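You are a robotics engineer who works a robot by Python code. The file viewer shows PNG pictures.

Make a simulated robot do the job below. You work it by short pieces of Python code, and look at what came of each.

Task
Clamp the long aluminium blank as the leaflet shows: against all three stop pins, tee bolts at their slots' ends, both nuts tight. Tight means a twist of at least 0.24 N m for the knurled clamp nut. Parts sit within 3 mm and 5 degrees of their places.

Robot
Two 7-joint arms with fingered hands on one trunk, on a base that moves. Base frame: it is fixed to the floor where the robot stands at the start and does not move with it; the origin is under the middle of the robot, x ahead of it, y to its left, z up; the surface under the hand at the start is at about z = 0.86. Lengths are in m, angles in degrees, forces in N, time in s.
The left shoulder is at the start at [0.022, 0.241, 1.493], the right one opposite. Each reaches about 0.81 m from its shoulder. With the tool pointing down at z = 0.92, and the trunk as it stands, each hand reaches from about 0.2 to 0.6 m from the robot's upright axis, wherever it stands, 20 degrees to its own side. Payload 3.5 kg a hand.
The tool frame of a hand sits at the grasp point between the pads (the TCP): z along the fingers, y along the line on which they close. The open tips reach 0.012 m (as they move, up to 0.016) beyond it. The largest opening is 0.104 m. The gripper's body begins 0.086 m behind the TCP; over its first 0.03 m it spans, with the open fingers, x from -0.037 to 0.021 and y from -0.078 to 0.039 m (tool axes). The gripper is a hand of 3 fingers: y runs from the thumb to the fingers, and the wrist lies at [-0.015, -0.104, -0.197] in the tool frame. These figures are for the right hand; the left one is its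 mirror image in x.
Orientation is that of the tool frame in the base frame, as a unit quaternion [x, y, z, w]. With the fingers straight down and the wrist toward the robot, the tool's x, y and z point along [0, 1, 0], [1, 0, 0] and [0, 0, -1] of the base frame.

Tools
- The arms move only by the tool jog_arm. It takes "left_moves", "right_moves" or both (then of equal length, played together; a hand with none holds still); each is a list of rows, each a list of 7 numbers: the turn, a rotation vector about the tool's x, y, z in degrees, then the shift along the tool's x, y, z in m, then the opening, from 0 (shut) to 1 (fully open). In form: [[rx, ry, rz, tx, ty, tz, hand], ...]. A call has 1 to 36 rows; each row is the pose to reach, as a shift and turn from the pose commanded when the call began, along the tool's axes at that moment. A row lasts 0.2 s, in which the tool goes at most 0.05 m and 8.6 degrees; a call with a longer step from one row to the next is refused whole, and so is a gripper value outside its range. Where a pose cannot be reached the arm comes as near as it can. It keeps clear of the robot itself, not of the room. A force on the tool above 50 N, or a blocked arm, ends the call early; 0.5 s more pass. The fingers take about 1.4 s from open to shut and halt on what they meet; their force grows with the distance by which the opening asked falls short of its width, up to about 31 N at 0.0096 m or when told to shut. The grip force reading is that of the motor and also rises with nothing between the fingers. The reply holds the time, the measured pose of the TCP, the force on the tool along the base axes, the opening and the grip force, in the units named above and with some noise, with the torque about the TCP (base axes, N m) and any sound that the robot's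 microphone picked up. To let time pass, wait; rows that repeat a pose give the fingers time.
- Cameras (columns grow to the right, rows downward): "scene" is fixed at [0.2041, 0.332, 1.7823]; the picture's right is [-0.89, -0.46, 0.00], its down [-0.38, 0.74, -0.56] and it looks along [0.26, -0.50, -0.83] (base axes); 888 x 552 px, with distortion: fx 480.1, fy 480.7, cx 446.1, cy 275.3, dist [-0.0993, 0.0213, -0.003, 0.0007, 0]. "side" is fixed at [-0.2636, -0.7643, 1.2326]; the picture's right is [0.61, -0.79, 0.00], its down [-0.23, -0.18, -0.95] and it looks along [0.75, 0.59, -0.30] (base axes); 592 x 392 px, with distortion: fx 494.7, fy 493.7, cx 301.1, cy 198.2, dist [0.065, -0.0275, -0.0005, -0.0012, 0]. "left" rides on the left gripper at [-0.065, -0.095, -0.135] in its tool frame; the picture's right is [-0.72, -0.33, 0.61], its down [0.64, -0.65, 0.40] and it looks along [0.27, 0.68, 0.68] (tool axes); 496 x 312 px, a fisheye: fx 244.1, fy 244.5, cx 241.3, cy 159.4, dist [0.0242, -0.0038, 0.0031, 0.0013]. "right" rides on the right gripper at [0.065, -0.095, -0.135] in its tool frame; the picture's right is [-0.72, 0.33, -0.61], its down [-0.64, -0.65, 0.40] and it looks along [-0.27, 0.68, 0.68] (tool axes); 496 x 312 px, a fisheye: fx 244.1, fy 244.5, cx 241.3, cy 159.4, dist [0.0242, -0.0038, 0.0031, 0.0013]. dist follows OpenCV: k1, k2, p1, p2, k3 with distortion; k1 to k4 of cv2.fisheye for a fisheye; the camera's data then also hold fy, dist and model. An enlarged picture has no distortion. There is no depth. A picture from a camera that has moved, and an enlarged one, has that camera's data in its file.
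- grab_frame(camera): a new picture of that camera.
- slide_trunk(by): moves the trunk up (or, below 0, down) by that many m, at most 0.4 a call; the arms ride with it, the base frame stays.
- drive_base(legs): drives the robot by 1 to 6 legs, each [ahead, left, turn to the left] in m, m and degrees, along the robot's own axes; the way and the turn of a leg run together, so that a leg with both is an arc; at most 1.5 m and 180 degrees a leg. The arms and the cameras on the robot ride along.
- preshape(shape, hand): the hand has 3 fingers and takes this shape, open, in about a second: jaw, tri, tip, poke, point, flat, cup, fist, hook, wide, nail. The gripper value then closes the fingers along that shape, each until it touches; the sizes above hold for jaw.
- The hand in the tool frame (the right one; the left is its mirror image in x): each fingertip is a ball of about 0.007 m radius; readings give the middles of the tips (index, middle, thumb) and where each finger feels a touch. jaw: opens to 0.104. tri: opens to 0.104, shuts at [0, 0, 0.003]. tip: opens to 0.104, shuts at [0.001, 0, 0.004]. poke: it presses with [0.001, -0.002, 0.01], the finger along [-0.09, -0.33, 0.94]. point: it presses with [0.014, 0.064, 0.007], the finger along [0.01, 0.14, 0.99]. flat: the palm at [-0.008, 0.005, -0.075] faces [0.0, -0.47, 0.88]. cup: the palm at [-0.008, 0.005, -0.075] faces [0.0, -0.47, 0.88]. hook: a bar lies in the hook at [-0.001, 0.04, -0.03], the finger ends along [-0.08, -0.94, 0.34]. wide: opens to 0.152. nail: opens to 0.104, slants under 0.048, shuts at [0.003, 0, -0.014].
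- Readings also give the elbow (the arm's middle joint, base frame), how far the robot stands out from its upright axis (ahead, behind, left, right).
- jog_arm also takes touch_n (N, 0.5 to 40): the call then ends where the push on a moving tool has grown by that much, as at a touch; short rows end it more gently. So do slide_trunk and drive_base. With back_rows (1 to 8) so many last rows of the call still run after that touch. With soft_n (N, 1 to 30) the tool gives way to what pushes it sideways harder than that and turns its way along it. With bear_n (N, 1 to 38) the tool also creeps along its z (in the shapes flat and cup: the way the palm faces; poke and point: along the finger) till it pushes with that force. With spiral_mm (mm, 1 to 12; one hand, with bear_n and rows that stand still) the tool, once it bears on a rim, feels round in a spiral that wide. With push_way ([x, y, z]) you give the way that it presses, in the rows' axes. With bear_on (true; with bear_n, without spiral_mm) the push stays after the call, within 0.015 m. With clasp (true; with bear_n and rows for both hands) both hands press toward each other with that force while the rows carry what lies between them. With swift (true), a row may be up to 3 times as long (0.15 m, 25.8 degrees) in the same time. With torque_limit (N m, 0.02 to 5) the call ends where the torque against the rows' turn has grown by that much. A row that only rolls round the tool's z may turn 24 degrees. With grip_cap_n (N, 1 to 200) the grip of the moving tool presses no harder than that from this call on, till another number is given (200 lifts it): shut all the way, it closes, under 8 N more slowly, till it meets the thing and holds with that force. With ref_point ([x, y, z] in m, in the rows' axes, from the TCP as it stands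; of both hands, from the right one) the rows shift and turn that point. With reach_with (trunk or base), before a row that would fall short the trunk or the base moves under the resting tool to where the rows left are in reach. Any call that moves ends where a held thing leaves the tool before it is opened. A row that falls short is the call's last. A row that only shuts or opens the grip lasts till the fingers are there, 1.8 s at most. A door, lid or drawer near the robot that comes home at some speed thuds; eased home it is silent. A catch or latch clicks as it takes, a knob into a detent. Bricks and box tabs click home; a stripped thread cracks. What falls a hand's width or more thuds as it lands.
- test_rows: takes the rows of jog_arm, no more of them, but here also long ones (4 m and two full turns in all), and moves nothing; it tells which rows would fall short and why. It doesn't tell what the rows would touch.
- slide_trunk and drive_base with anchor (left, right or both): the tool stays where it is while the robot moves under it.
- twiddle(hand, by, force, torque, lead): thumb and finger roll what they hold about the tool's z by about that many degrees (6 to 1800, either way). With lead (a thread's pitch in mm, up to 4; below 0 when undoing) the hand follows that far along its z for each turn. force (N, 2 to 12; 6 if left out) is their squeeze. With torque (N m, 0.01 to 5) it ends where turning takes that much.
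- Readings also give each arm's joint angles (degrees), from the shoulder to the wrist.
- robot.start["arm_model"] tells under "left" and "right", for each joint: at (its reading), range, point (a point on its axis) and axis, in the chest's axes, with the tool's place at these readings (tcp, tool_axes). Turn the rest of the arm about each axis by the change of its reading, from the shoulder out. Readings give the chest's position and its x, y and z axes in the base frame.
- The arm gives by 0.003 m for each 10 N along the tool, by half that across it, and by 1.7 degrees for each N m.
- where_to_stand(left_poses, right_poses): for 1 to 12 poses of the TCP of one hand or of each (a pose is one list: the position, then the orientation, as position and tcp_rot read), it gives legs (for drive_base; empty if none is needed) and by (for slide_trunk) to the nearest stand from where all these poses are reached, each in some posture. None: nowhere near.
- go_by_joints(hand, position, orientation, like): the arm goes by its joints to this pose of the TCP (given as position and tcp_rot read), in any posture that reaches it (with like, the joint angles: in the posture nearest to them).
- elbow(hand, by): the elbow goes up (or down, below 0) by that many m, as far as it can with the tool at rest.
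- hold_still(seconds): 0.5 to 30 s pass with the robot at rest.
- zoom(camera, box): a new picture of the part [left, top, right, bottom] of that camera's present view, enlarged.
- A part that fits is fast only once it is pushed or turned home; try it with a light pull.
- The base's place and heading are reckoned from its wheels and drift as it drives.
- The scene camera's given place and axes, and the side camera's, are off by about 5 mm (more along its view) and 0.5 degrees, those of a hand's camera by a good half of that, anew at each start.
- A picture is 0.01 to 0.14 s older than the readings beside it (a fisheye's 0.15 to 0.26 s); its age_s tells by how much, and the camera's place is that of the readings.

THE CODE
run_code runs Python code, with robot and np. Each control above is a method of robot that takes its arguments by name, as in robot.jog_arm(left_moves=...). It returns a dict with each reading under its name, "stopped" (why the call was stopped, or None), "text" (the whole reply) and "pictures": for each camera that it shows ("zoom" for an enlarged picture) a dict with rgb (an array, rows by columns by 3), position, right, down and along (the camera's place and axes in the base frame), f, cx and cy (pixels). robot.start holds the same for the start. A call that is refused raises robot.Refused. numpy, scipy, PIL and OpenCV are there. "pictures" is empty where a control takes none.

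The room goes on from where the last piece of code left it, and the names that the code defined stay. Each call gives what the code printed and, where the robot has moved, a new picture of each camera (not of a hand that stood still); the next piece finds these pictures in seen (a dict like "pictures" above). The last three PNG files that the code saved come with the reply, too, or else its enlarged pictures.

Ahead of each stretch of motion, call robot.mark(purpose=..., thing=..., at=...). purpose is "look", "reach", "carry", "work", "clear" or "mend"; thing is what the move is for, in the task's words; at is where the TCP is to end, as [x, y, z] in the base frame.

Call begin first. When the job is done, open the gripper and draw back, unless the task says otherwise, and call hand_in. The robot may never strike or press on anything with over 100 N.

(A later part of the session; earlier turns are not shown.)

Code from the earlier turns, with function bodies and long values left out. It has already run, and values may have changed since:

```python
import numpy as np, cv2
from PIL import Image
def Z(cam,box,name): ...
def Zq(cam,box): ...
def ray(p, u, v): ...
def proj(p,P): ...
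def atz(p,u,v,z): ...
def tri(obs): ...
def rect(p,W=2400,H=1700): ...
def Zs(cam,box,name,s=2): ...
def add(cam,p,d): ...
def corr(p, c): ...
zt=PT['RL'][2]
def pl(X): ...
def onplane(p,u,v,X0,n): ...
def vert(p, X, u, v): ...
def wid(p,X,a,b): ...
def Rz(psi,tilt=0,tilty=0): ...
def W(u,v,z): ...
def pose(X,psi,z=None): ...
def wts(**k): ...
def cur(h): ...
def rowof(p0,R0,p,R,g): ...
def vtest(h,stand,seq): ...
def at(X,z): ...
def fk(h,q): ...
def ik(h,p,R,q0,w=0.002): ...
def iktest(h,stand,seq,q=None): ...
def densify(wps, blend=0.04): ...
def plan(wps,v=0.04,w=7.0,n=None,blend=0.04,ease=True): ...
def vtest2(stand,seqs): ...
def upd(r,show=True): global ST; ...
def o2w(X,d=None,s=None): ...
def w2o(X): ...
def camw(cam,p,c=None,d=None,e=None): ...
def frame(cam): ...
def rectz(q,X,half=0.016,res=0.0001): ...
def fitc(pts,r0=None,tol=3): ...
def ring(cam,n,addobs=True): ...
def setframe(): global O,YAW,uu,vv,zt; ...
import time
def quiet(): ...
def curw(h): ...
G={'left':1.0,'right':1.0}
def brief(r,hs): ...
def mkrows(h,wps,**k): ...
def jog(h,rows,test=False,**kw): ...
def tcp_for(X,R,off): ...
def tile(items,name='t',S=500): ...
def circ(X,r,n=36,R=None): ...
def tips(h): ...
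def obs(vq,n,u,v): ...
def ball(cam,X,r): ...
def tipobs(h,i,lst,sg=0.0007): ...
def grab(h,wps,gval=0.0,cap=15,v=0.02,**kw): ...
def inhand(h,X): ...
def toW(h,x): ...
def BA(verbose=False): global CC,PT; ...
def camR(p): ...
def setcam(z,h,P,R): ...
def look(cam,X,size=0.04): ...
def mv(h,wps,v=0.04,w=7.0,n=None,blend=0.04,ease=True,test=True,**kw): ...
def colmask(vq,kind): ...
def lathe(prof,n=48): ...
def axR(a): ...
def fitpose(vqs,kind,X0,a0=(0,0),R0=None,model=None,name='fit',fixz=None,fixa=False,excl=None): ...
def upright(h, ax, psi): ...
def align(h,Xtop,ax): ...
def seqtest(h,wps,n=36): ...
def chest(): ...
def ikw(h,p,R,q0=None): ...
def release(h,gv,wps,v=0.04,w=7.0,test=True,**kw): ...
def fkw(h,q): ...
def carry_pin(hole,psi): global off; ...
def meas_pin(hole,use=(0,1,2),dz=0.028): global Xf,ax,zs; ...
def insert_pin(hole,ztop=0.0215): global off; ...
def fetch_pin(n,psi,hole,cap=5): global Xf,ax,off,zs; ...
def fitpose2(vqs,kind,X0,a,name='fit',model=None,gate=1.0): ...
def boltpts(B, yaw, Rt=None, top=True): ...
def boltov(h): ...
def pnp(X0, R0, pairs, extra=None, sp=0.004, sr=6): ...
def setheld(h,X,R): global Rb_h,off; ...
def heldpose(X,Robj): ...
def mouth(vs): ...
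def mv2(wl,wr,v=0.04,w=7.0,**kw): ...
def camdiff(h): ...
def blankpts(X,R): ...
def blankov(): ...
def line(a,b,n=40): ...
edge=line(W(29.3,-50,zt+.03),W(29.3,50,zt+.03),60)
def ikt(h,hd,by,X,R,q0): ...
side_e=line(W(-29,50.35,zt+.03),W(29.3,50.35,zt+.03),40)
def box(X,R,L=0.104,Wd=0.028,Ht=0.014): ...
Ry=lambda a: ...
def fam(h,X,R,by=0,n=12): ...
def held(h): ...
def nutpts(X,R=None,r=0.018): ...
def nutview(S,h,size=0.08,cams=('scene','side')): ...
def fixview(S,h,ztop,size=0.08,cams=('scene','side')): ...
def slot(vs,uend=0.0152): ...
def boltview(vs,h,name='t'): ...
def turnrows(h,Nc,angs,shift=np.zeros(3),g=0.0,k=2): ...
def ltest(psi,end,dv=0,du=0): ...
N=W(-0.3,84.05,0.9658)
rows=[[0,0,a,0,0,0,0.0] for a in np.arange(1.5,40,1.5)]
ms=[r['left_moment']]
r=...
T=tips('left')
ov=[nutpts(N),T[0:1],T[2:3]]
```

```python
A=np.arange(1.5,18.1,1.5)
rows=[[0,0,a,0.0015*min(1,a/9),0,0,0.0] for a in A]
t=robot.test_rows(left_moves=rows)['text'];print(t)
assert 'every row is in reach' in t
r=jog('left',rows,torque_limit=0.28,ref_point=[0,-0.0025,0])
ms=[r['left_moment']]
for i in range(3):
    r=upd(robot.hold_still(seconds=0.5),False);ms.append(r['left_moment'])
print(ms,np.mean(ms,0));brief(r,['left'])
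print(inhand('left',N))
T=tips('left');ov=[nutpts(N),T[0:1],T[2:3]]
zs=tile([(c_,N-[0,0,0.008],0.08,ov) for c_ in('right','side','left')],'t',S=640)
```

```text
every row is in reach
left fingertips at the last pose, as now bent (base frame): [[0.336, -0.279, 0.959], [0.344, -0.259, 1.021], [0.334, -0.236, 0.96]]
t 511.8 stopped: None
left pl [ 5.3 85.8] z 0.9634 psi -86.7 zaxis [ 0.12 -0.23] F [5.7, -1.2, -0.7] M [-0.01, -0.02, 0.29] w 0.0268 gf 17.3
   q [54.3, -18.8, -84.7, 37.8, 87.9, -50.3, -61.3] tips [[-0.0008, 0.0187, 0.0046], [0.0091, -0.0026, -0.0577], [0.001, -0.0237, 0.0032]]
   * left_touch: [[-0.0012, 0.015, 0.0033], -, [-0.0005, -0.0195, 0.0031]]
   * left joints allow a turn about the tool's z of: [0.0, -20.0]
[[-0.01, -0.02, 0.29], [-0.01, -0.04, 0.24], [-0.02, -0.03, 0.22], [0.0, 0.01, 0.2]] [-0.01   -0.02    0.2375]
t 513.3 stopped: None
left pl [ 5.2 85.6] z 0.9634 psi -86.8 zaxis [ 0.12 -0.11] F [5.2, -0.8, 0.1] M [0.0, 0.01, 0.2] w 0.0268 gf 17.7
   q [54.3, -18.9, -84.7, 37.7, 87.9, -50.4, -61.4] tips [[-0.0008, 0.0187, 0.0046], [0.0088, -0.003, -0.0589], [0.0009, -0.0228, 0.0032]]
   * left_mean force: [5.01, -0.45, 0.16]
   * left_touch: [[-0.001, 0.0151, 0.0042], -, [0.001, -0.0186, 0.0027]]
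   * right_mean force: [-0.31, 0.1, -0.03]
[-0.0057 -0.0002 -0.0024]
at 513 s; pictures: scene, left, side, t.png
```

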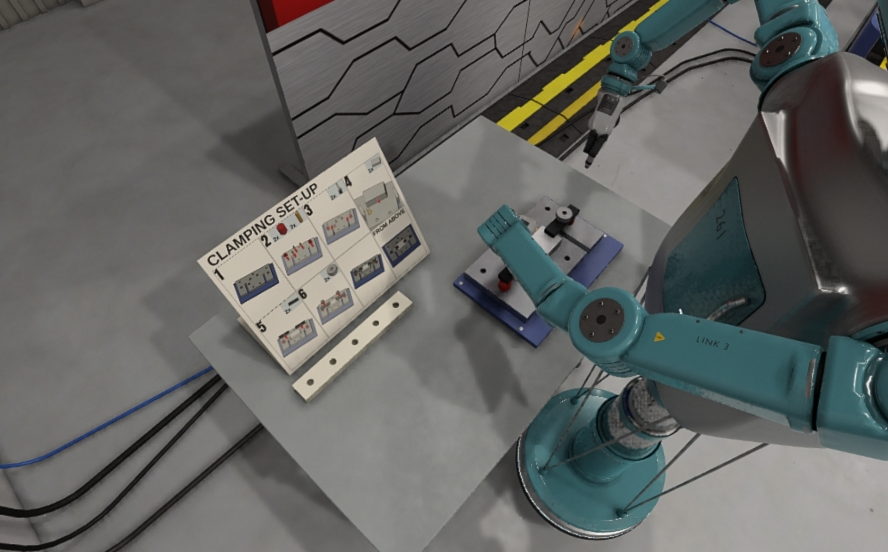

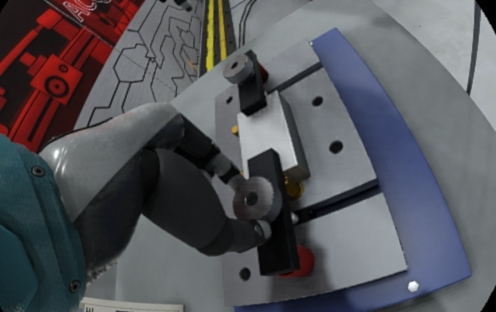

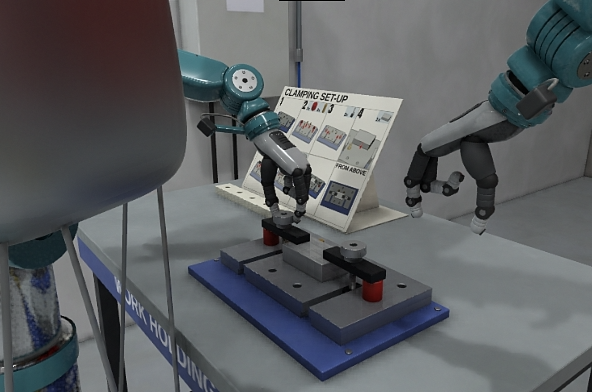

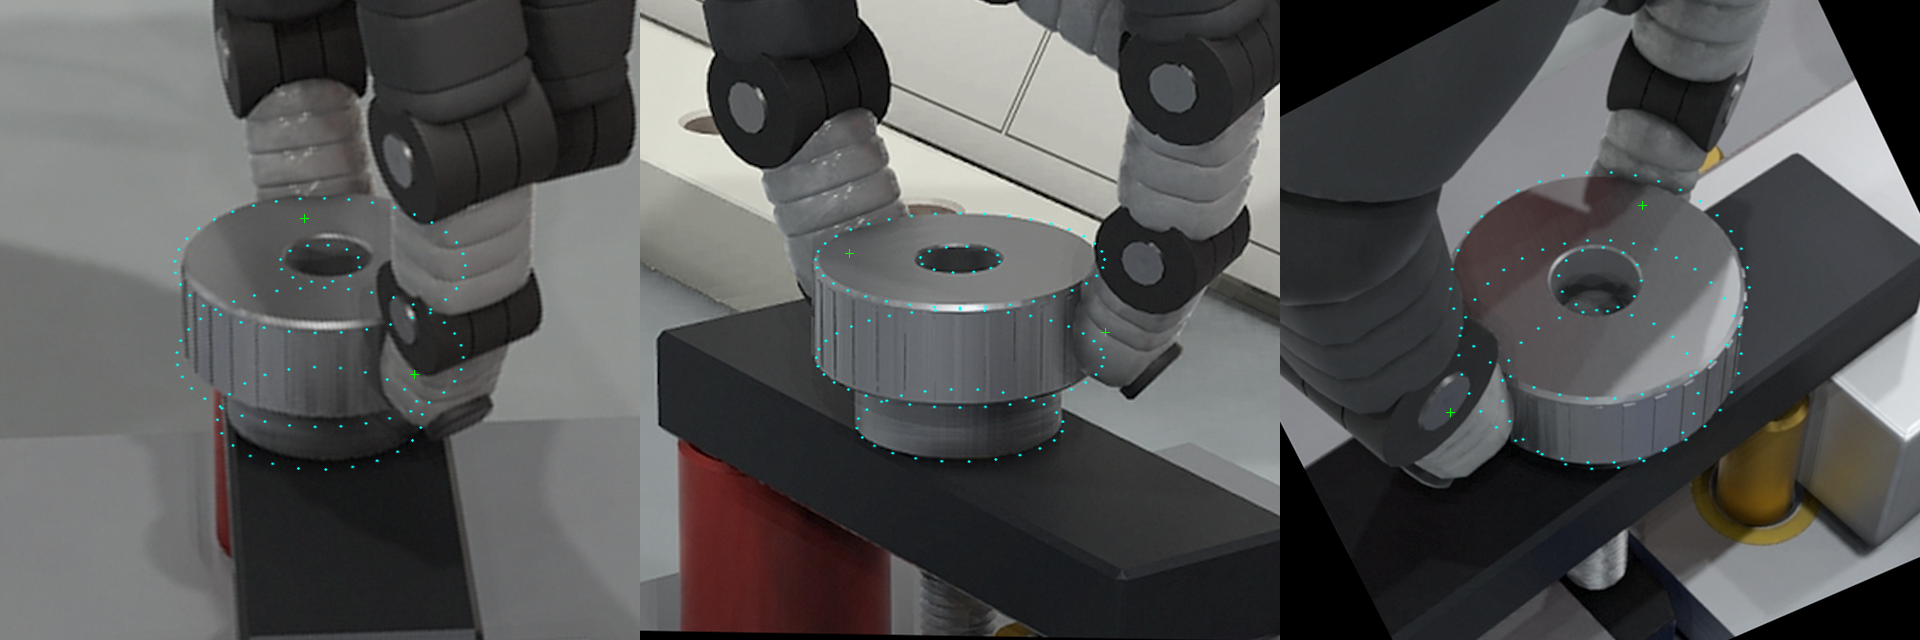

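```python
p,Rc_=curw('left')
Pk=W(-120,370,1.04);Rk=Rz(-45)
robot.mark(purpose='clear',thing='second knurled clamp nut',at=w2o(Pk).tolist())
rows=[[0,0,0,0,0,0,0.55]]+[rowof(p,Rc_,*a) for a in plan([(p,Rc_,0.55),(p+[0,0,0.04],Rc_,0.6,0.015),(Pk,Rk,0.6)],v=0.04)]
r=jog('left',rows,True);time.sleep(0.5)
NL=W(-0.3,84.05,0.9658);NR=W(0,-84.1,0.9658)
GAM=0.75
ref=tile([('side',NL-[0,0,0.008],0.05,[nutpts(NL)]),('side',NR-[0,0,0.008],0.05,[nutpts(NR)]),('scene',NL-[0,0,0.008],0.05,[nutpts(NL)])],'t',S=640)
for psi in(45,60):
    R=Rz(psi)
    print(psi,seqtest('right',[(at(NL,1.0),R),(at(NL,0.9625),R),(at(NL,0.9625),Rz(psi-50)),(at(NL,1.0),Rz(psi-50)),(at(NR,1.0),R),(at(NR,0.9625),R),(at(NR,0.9625),Rz(psi-50))]))
```

```text
t 517.8 stopped: None
left pl [-119.6  368.6] z 1.0391 psi -45.3 zaxis [0.12 0.3 ] F [-0.4, 0.1, 0.2] M [-0.01, 0.0, 0.0] w 0.0619 gf 0.0
   q [57.0, 45.4, -81.3, 106.3, 64.5, -44.5, -3.4] tips [[0.0001, 0.0386, 0.0039], [0.0086, -0.0025, -0.0465], [0.0, -0.0392, 0.0029]]
   * left joints allow a turn about the tool's z of: [170.0, -100.0]
45 every row is in reach
60 every row is in reach
at 518 s; pictures: scene, left, side, t.png
```

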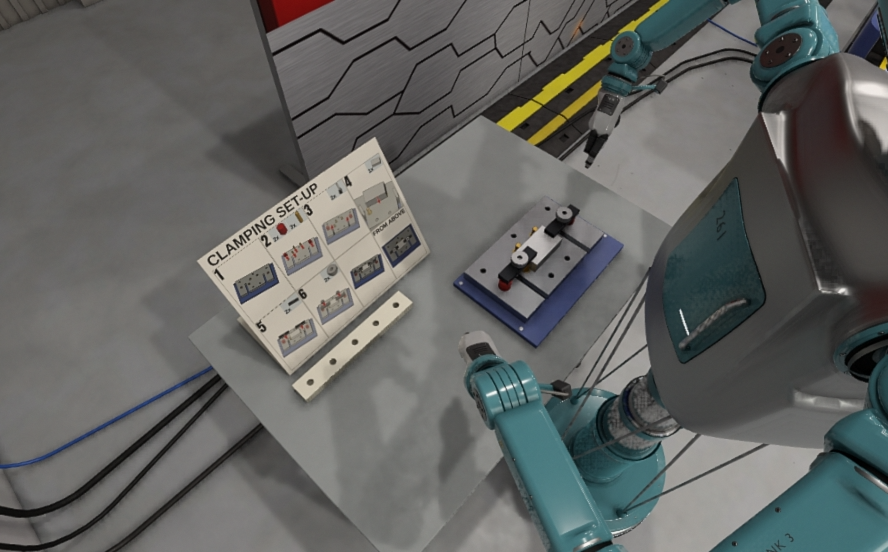

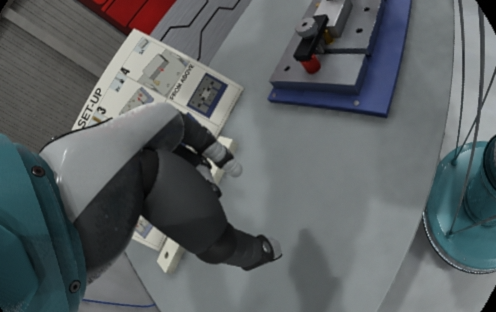

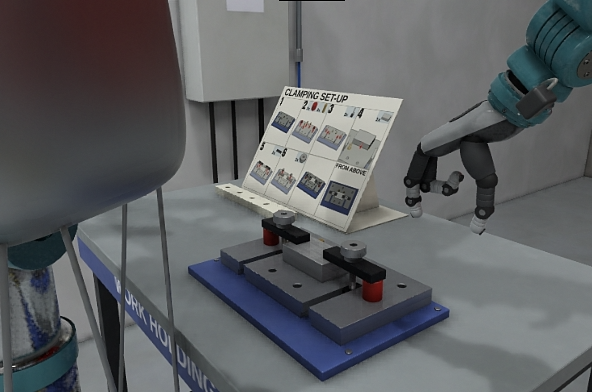

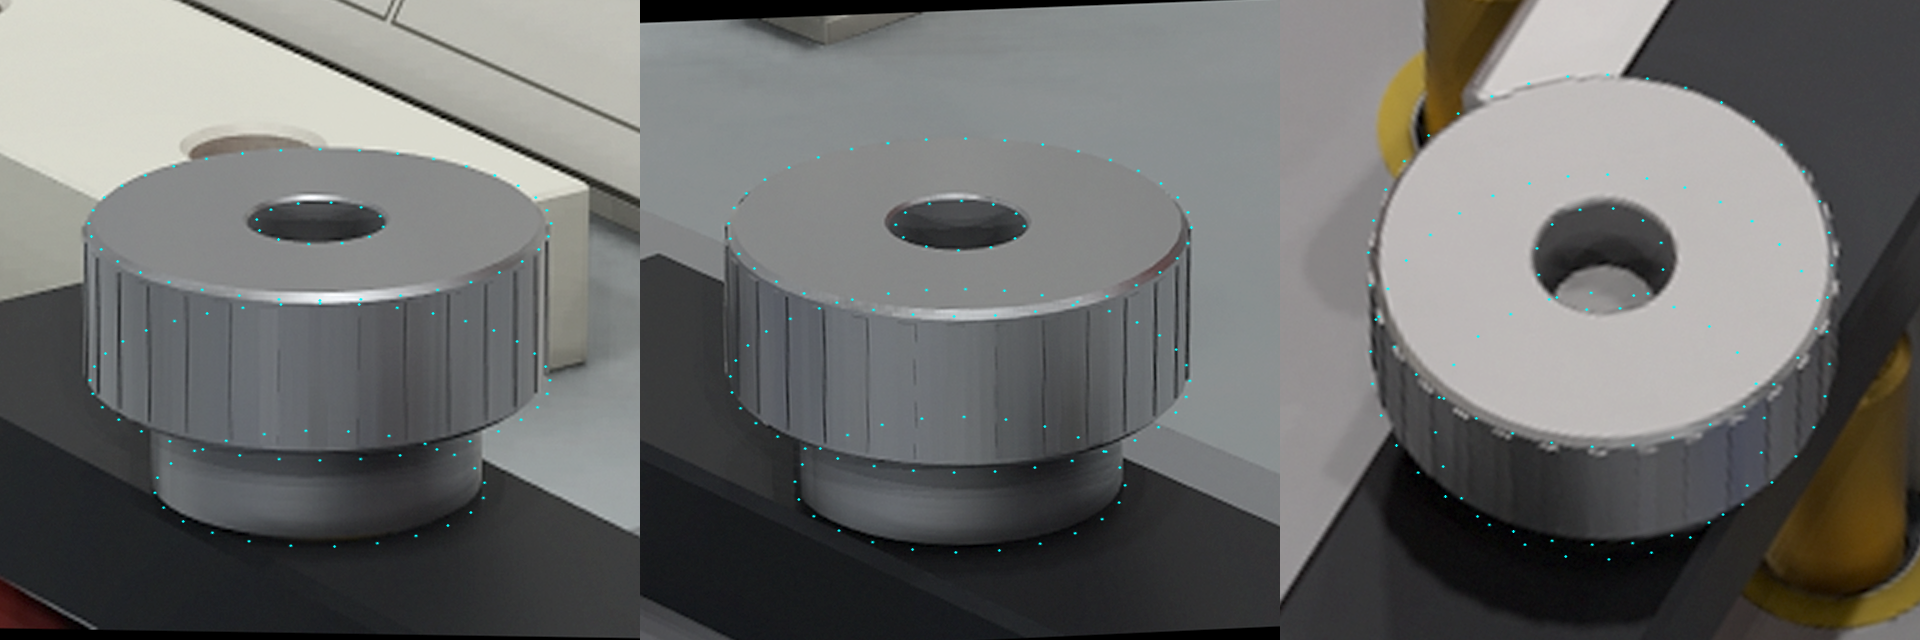

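```python
R=Rz(60);P=NL-R.apply([-0.0015,-0.0005,-0.0030])
robot.mark(purpose='reach',thing='second knurled clamp nut',at=w2o(P).tolist())
r=upd(robot.preshape(shape='jaw',hand='right'),False);G['right']=1.0
r=mv('right',[(at(P,1.005),R,0.65,0.025),(P,R,0.55)],v=0.035);time.sleep(0.4)
print(inhand('right',NL))
T=tips('right');ov=[nutpts(NL),T[0:1],T[1:2],T[2:3]]
zs=tile([(c_,NL-[0,0,0.008],0.09,ov) for c_ in('scene','side','right')],'t',S=640)
```

```text
rows 12
t 522.0 stopped: None
right pl [-1.4 84.4] z 0.9621 psi 60.2 zaxis [-0.16  0.28] F [-0.3, 0.2, 0.3] M [0.0, 0.0, 0.02] w 0.0551 gf 0.1
   q [24.9, 56.4, -63.4, 113.3, 35.2, -39.1, 19.0] tips [[0.0061, 0.0353, 0.0046], [-0.0101, 0.034, 0.0038], [-0.0006, -0.0329, 0.0034]]
   * right joints allow a turn about the tool's z of: [130.0, -210.0]
[-0.0012 -0.     -0.0037]
at 522 s; pictures: scene, right, side, t.png
```

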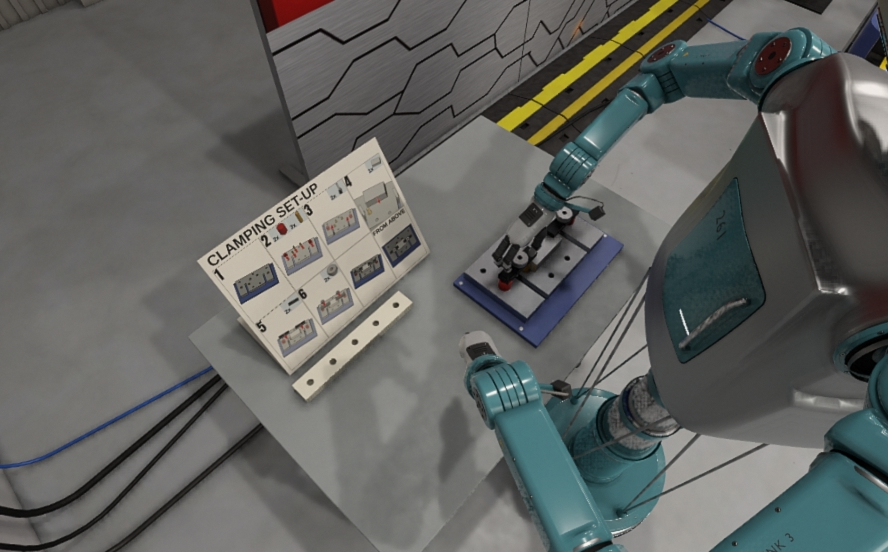

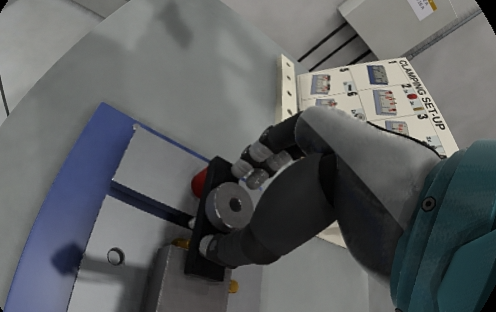

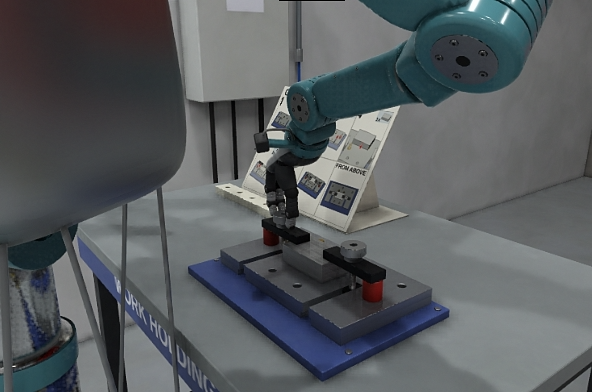

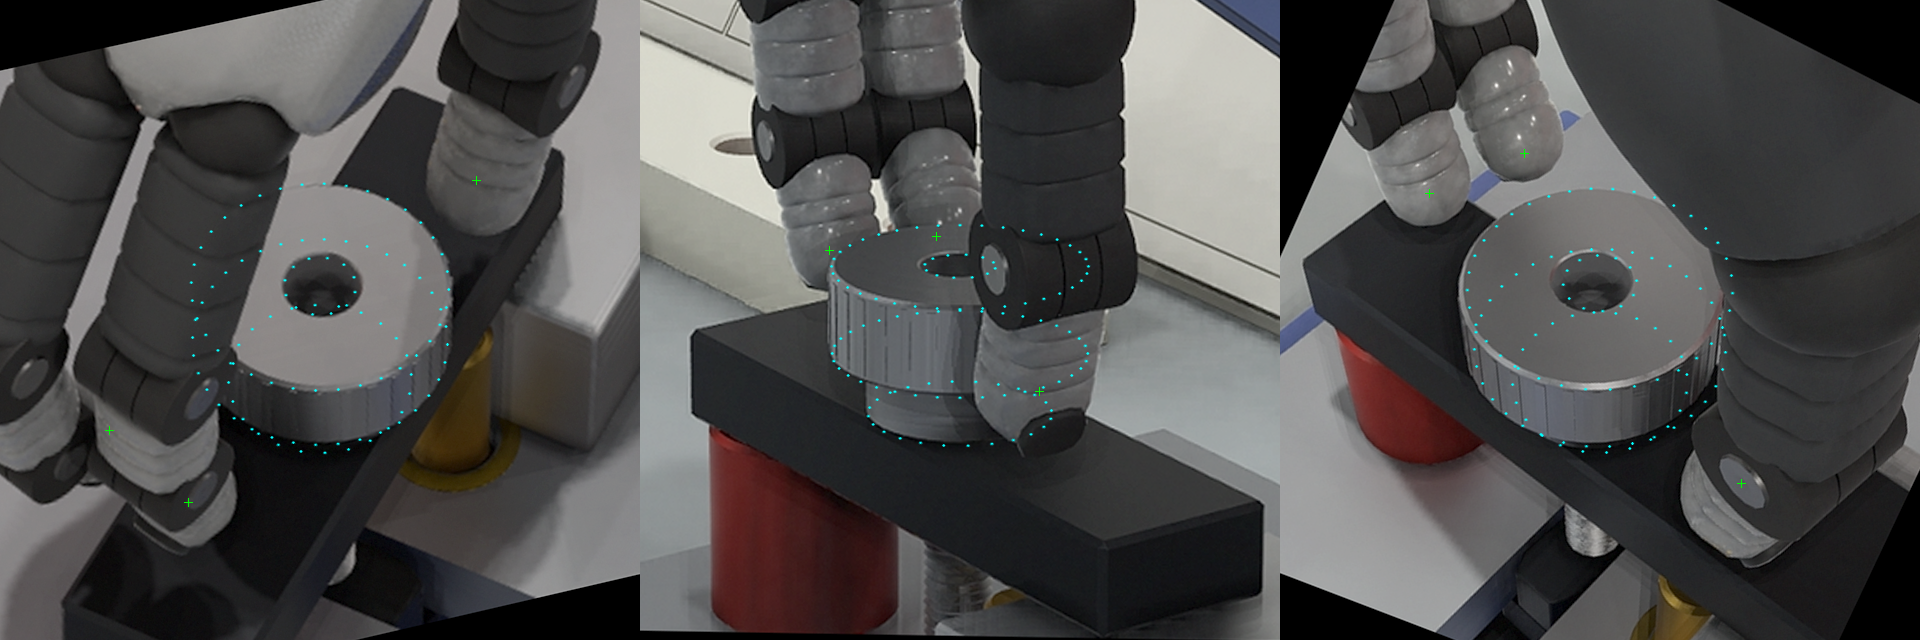

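```python
robot.mark(purpose='work',thing='second knurled clamp nut',at=w2o(at(NL,0.962)).tolist())
r=jog('right',[[0,0,0,0.0007,0.0007,0,0.42],[0,0,0,0.0007,0.0007,0,0.0],[0,0,0,0.0007,0.0007,0,0.0]],grip_cap_n=24)
assert r['right_grip_force']>15
rows=[[0,0,a,0,0,0,0.0] for a in np.arange(2,61,2.0)]
r=jog('right',rows,torque_limit=0.45,ref_point=[-0.001,0,0])
ms=[r['right_moment']]
for i in range(3):
    r=upd(robot.hold_still(seconds=0.5),False);ms.append(r['right_moment'])
print(ms,np.mean(ms,0));brief(r,['right'])
print(inhand('right',NL))
T=tips('right');ov=[nutpts(NL),T[0:1],T[1:2],T[2:3]]
zs=tile([(c_,NL-[0,0,0.008],0.09,ov) for c_ in('scene','side','right')],'t',S=640)
```

```text
t 524.1 stopped: None
right pl [-1.9 85.9] z 0.962 psi 60.2 zaxis [-0.02  0.36] F [-0.5, 1.8, 0.1] M [0.01, 0.03, -0.02] w 0.0287 gf 18.0
   q [24.8, 56.2, -63.3, 113.4, 34.9, -39.3, 19.2] tips [[0.0069, 0.0196, 0.0041], [-0.011, 0.0207, 0.0026], [0.0003, -0.0228, 0.0028]]
   * left_mean force: [-0.29, -0.22, -0.03]
   * right_mean force: [0.65, 1.42, -0.3]
   * right_touch: [[0.0045, 0.0171, 0.0034], [-0.0074, 0.0156, 0.0033], [-0.0004, -0.0181, 0.0034]]
   * right joints allow a turn about the tool's z of: [120.0, -210.0]
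t 527.3 stopped: stopped in row 9 (right hand): the torque grew by the amount asked; the commanded pose is now the measured one
right pl [-3.9 89.3] z 0.9627 psi 45.1 zaxis [-0.17  0.19] F [-1.2, 7.8, 0.6] M [0.0, -0.05, 0.03] w 0.0241 gf 23.9
   q [17.3, 52.3, -57.2, 116.9, 18.5, -49.0, 39.2] tips [[0.005, 0.0176, 0.0024], [-0.0118, 0.0199, 0.0039], [0.0114, -0.014, -0.0002]]
   * right_touch: [[0.0031, 0.0132, 0.0025], [-0.01, 0.0149, 0.0028], [0.0083, -0.011, -0.0001]]
   * right joints allow a turn about the tool's z of: [110.0, -220.0]
   * stopped in row 9 (right hand): the torque grew by the amount asked; the commanded pose is now the measured one
[[0.0, -0.05, 0.03], [0.04, 0.02, 0.01], [0.0, 0.01, -0.02], [0.02, 0.01, -0.02]] [ 0.015  -0.0025  0.    ]
t 528.8 stopped: None
right pl [-5.3 94.3] z 0.9626 psi 44.7 zaxis [-0.1   0.66] F [1.7, 13.5, -0.3] M [0.02, 0.01, -0.02] w 0.0153 gf 23.8
   q [17.3, 51.8, -57.0, 116.9, 18.0, -49.3, 39.8] tips [[0.0054, 0.0121, 0.0037], [-0.0123, 0.0179, 0.0044], [0.0144, -0.0015, -0.0024]]
   * left_mean force: [-0.24, -0.01, 0.28]
   * right_mean force: [0.84, 13.47, 0.11]
   * right_touch: [[0.0028, 0.0086, 0.0028], [-0.0093, 0.0135, 0.0041], [0.0108, -0.0051, 0.0024]]
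[-0.0095 -0.0063 -0.0033]
at 529 s; pictures: scene, right, side, t.png
```

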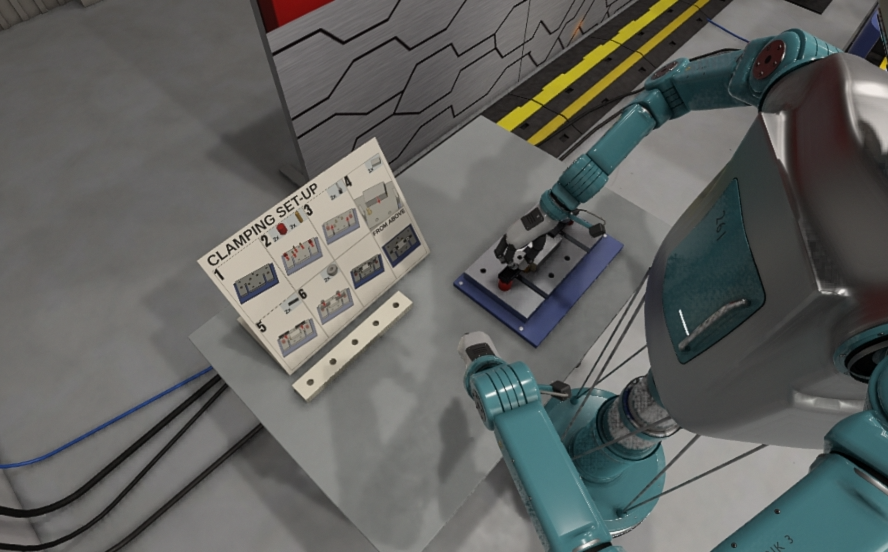

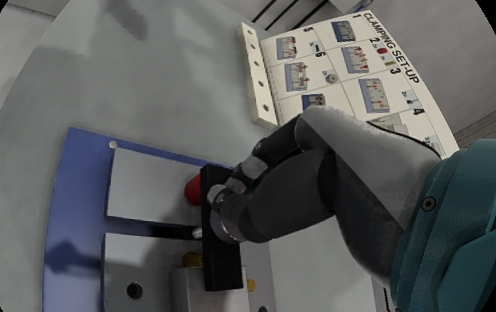

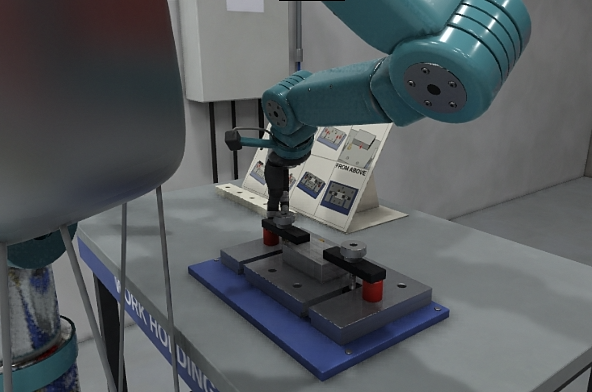

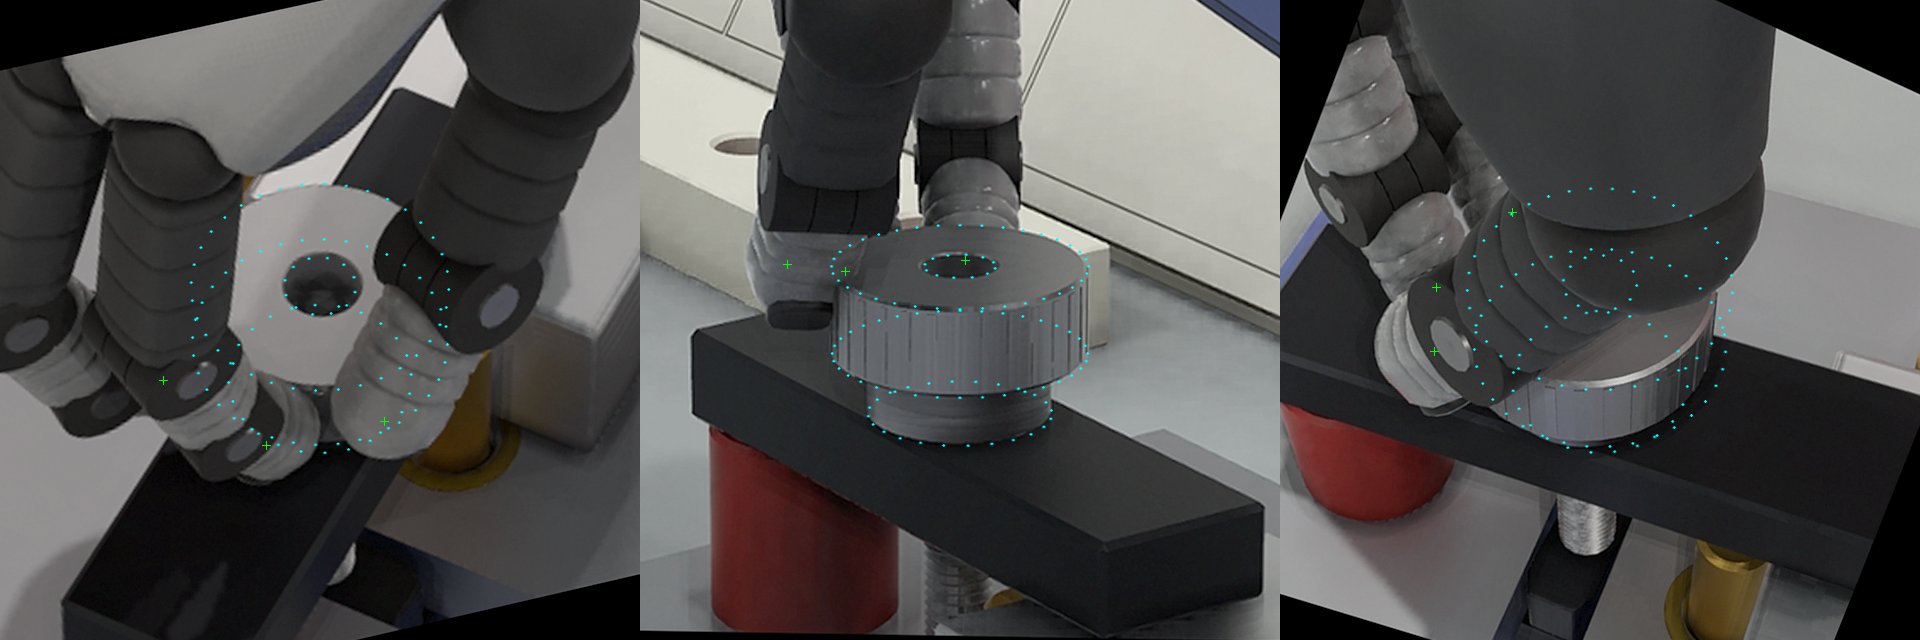

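```python
robot.mark(purpose='clear',thing='second knurled clamp nut',at=w2o(at(NL,0.962)).tolist())
r=jog('right',[[0,0,0,0,0,0,0.6]]);time.sleep(0.8)
print(inhand('right',NL))
GAM=0.75
now=tile([('side',NL-[0,0,0.008],0.05),('scene',NL-[0,0,0.008],0.05)],'t',S=640)
Image.fromarray(np.vstack([np.hstack([ref[0]['rgb'],ref[2]['rgb']]),np.hstack([now[0]['rgb'],now[1]['rgb']])])).save('t.png')
```

```text
t 530.8 stopped: None
right pl [-5.  90.7] z 0.9632 psi 44.7 zaxis [-0.03  0.51] F [-0.4, -0.6, 0.0] M [-0.02, 0.01, 0.0] w 0.0635 gf 0.2
   q [17.2, 51.8, -56.9, 116.9, 18.0, -49.5, 39.8] tips [[0.006, 0.0382, 0.0037], [-0.011, 0.0382, 0.004], [-0.0003, -0.0394, 0.0025]]
   * left_mean force: [-0.12, 0.01, 0.1]
   * right_mean force: [0.9, 6.56, -0.09]
   * right joints allow a turn about the tool's z of: [110.0, -220.0]
[-0.0074 -0.0034 -0.0027]
at 531 s; pictures: scene, right, side, t.png
```

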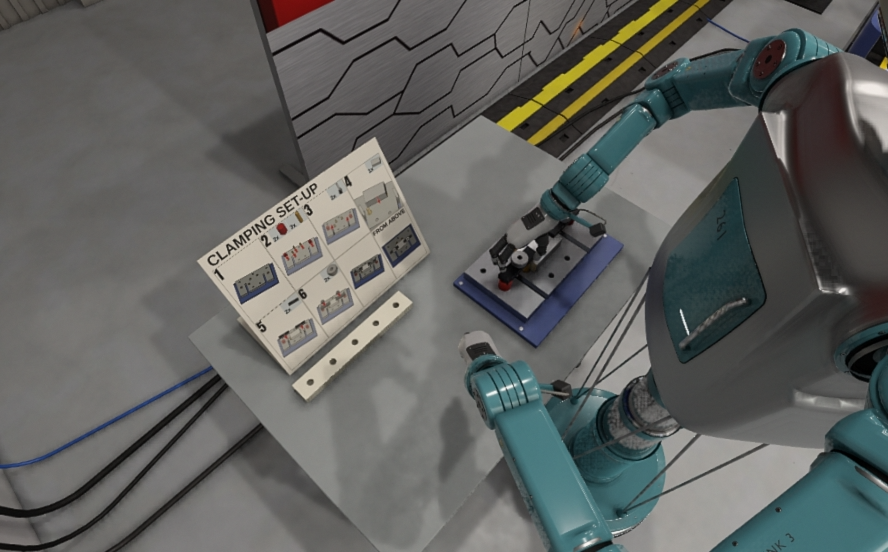

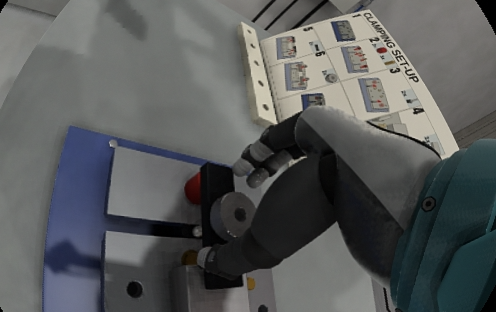

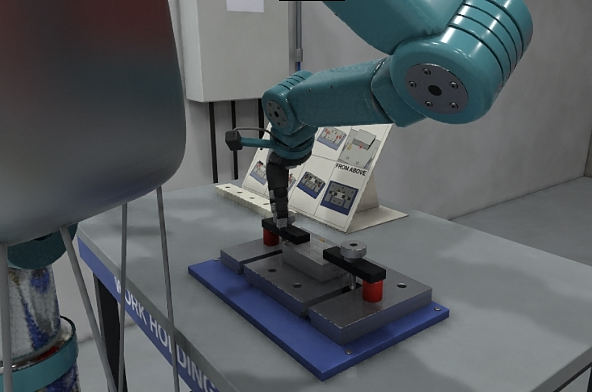

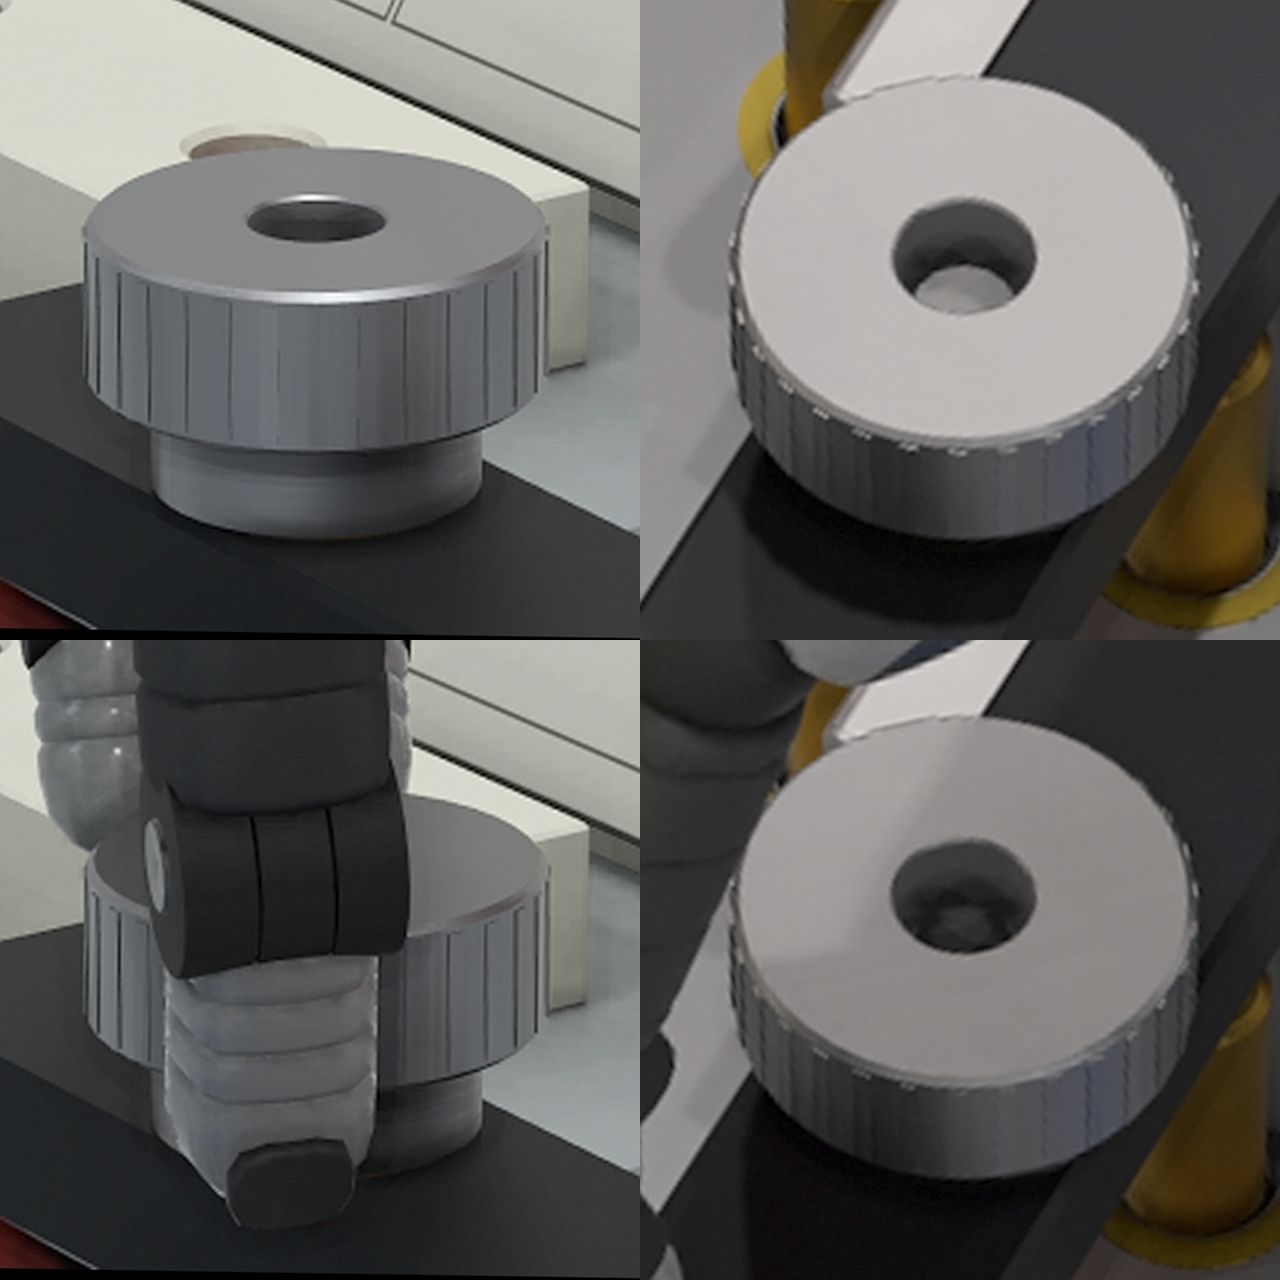

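```python
p,Rc_=curw('right')
Pk=W(10,-230,1.05);Rk=Rz(60)
robot.mark(purpose='clear',thing='second knurled clamp nut',at=w2o(Pk).tolist())
r=mv('right',[(p+[0,0,0.055],Rc_,0.7,0.02),(Pk,Rk,0.8)],v=0.04)
GAM=0.6
C0=W(0,0,0.93)
ov=[box(W(0,s*84.1,zt+0.0432),Ry(YAW+90),L=0.102,Ht=0.0132) for s in(1,-1)]+[nutpts(W(0,s*84.1,0.9658)) for s in(1,-1)]+[circ(PT['RL'],0.013),circ(PT['RR'],0.013)]
zs=tile([('scene',C0,0.27,ov),('side',C0,0.30,ov)],'t',S=950)
GAM=0.75
zs2=tile([('scene',W(30,-32,zt+0.028),0.04,[edge]),('scene',W(30,32,zt+0.028),0.04,[edge]),('scene',W(-10,56,zt+0.02),0.05,[side_e]),('side',W(-10,56,zt+0.025),0.05,[side_e])],'t2',S=480)
GAM=0.5
it=[]
for vs in(84.05,-84.1):
    B=W(0,vs,zt)
    for c_ in('scene','side'): it.append((c_,B+[0,0,0.003],0.05,[slot(vs),circ(B,0.005,20)]))
zs3=tile(it,'t3',S=480)
```

```text
rows 12
t 533.8 stopped: None
right pl [  13.3 -233. ] z 1.0522 psi 60.1 zaxis [-0.15 -0.55] F [0.0, -0.6, 0.0] M [-0.04, -0.02, -0.01] w 0.0847 gf 0.0
   q [21.4, 112.0, -83.6, 114.5, 9.9, 20.8, 46.1] tips [[0.0055, 0.0478, 0.0037], [-0.0106, 0.0479, 0.0037], [0.0002, -0.0491, 0.0033]]
   * right joints allow a turn about the tool's z of: [90.0, -250.0]
at 534 s; pictures: scene, right, side, t.png, t2.png, t3.png
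```

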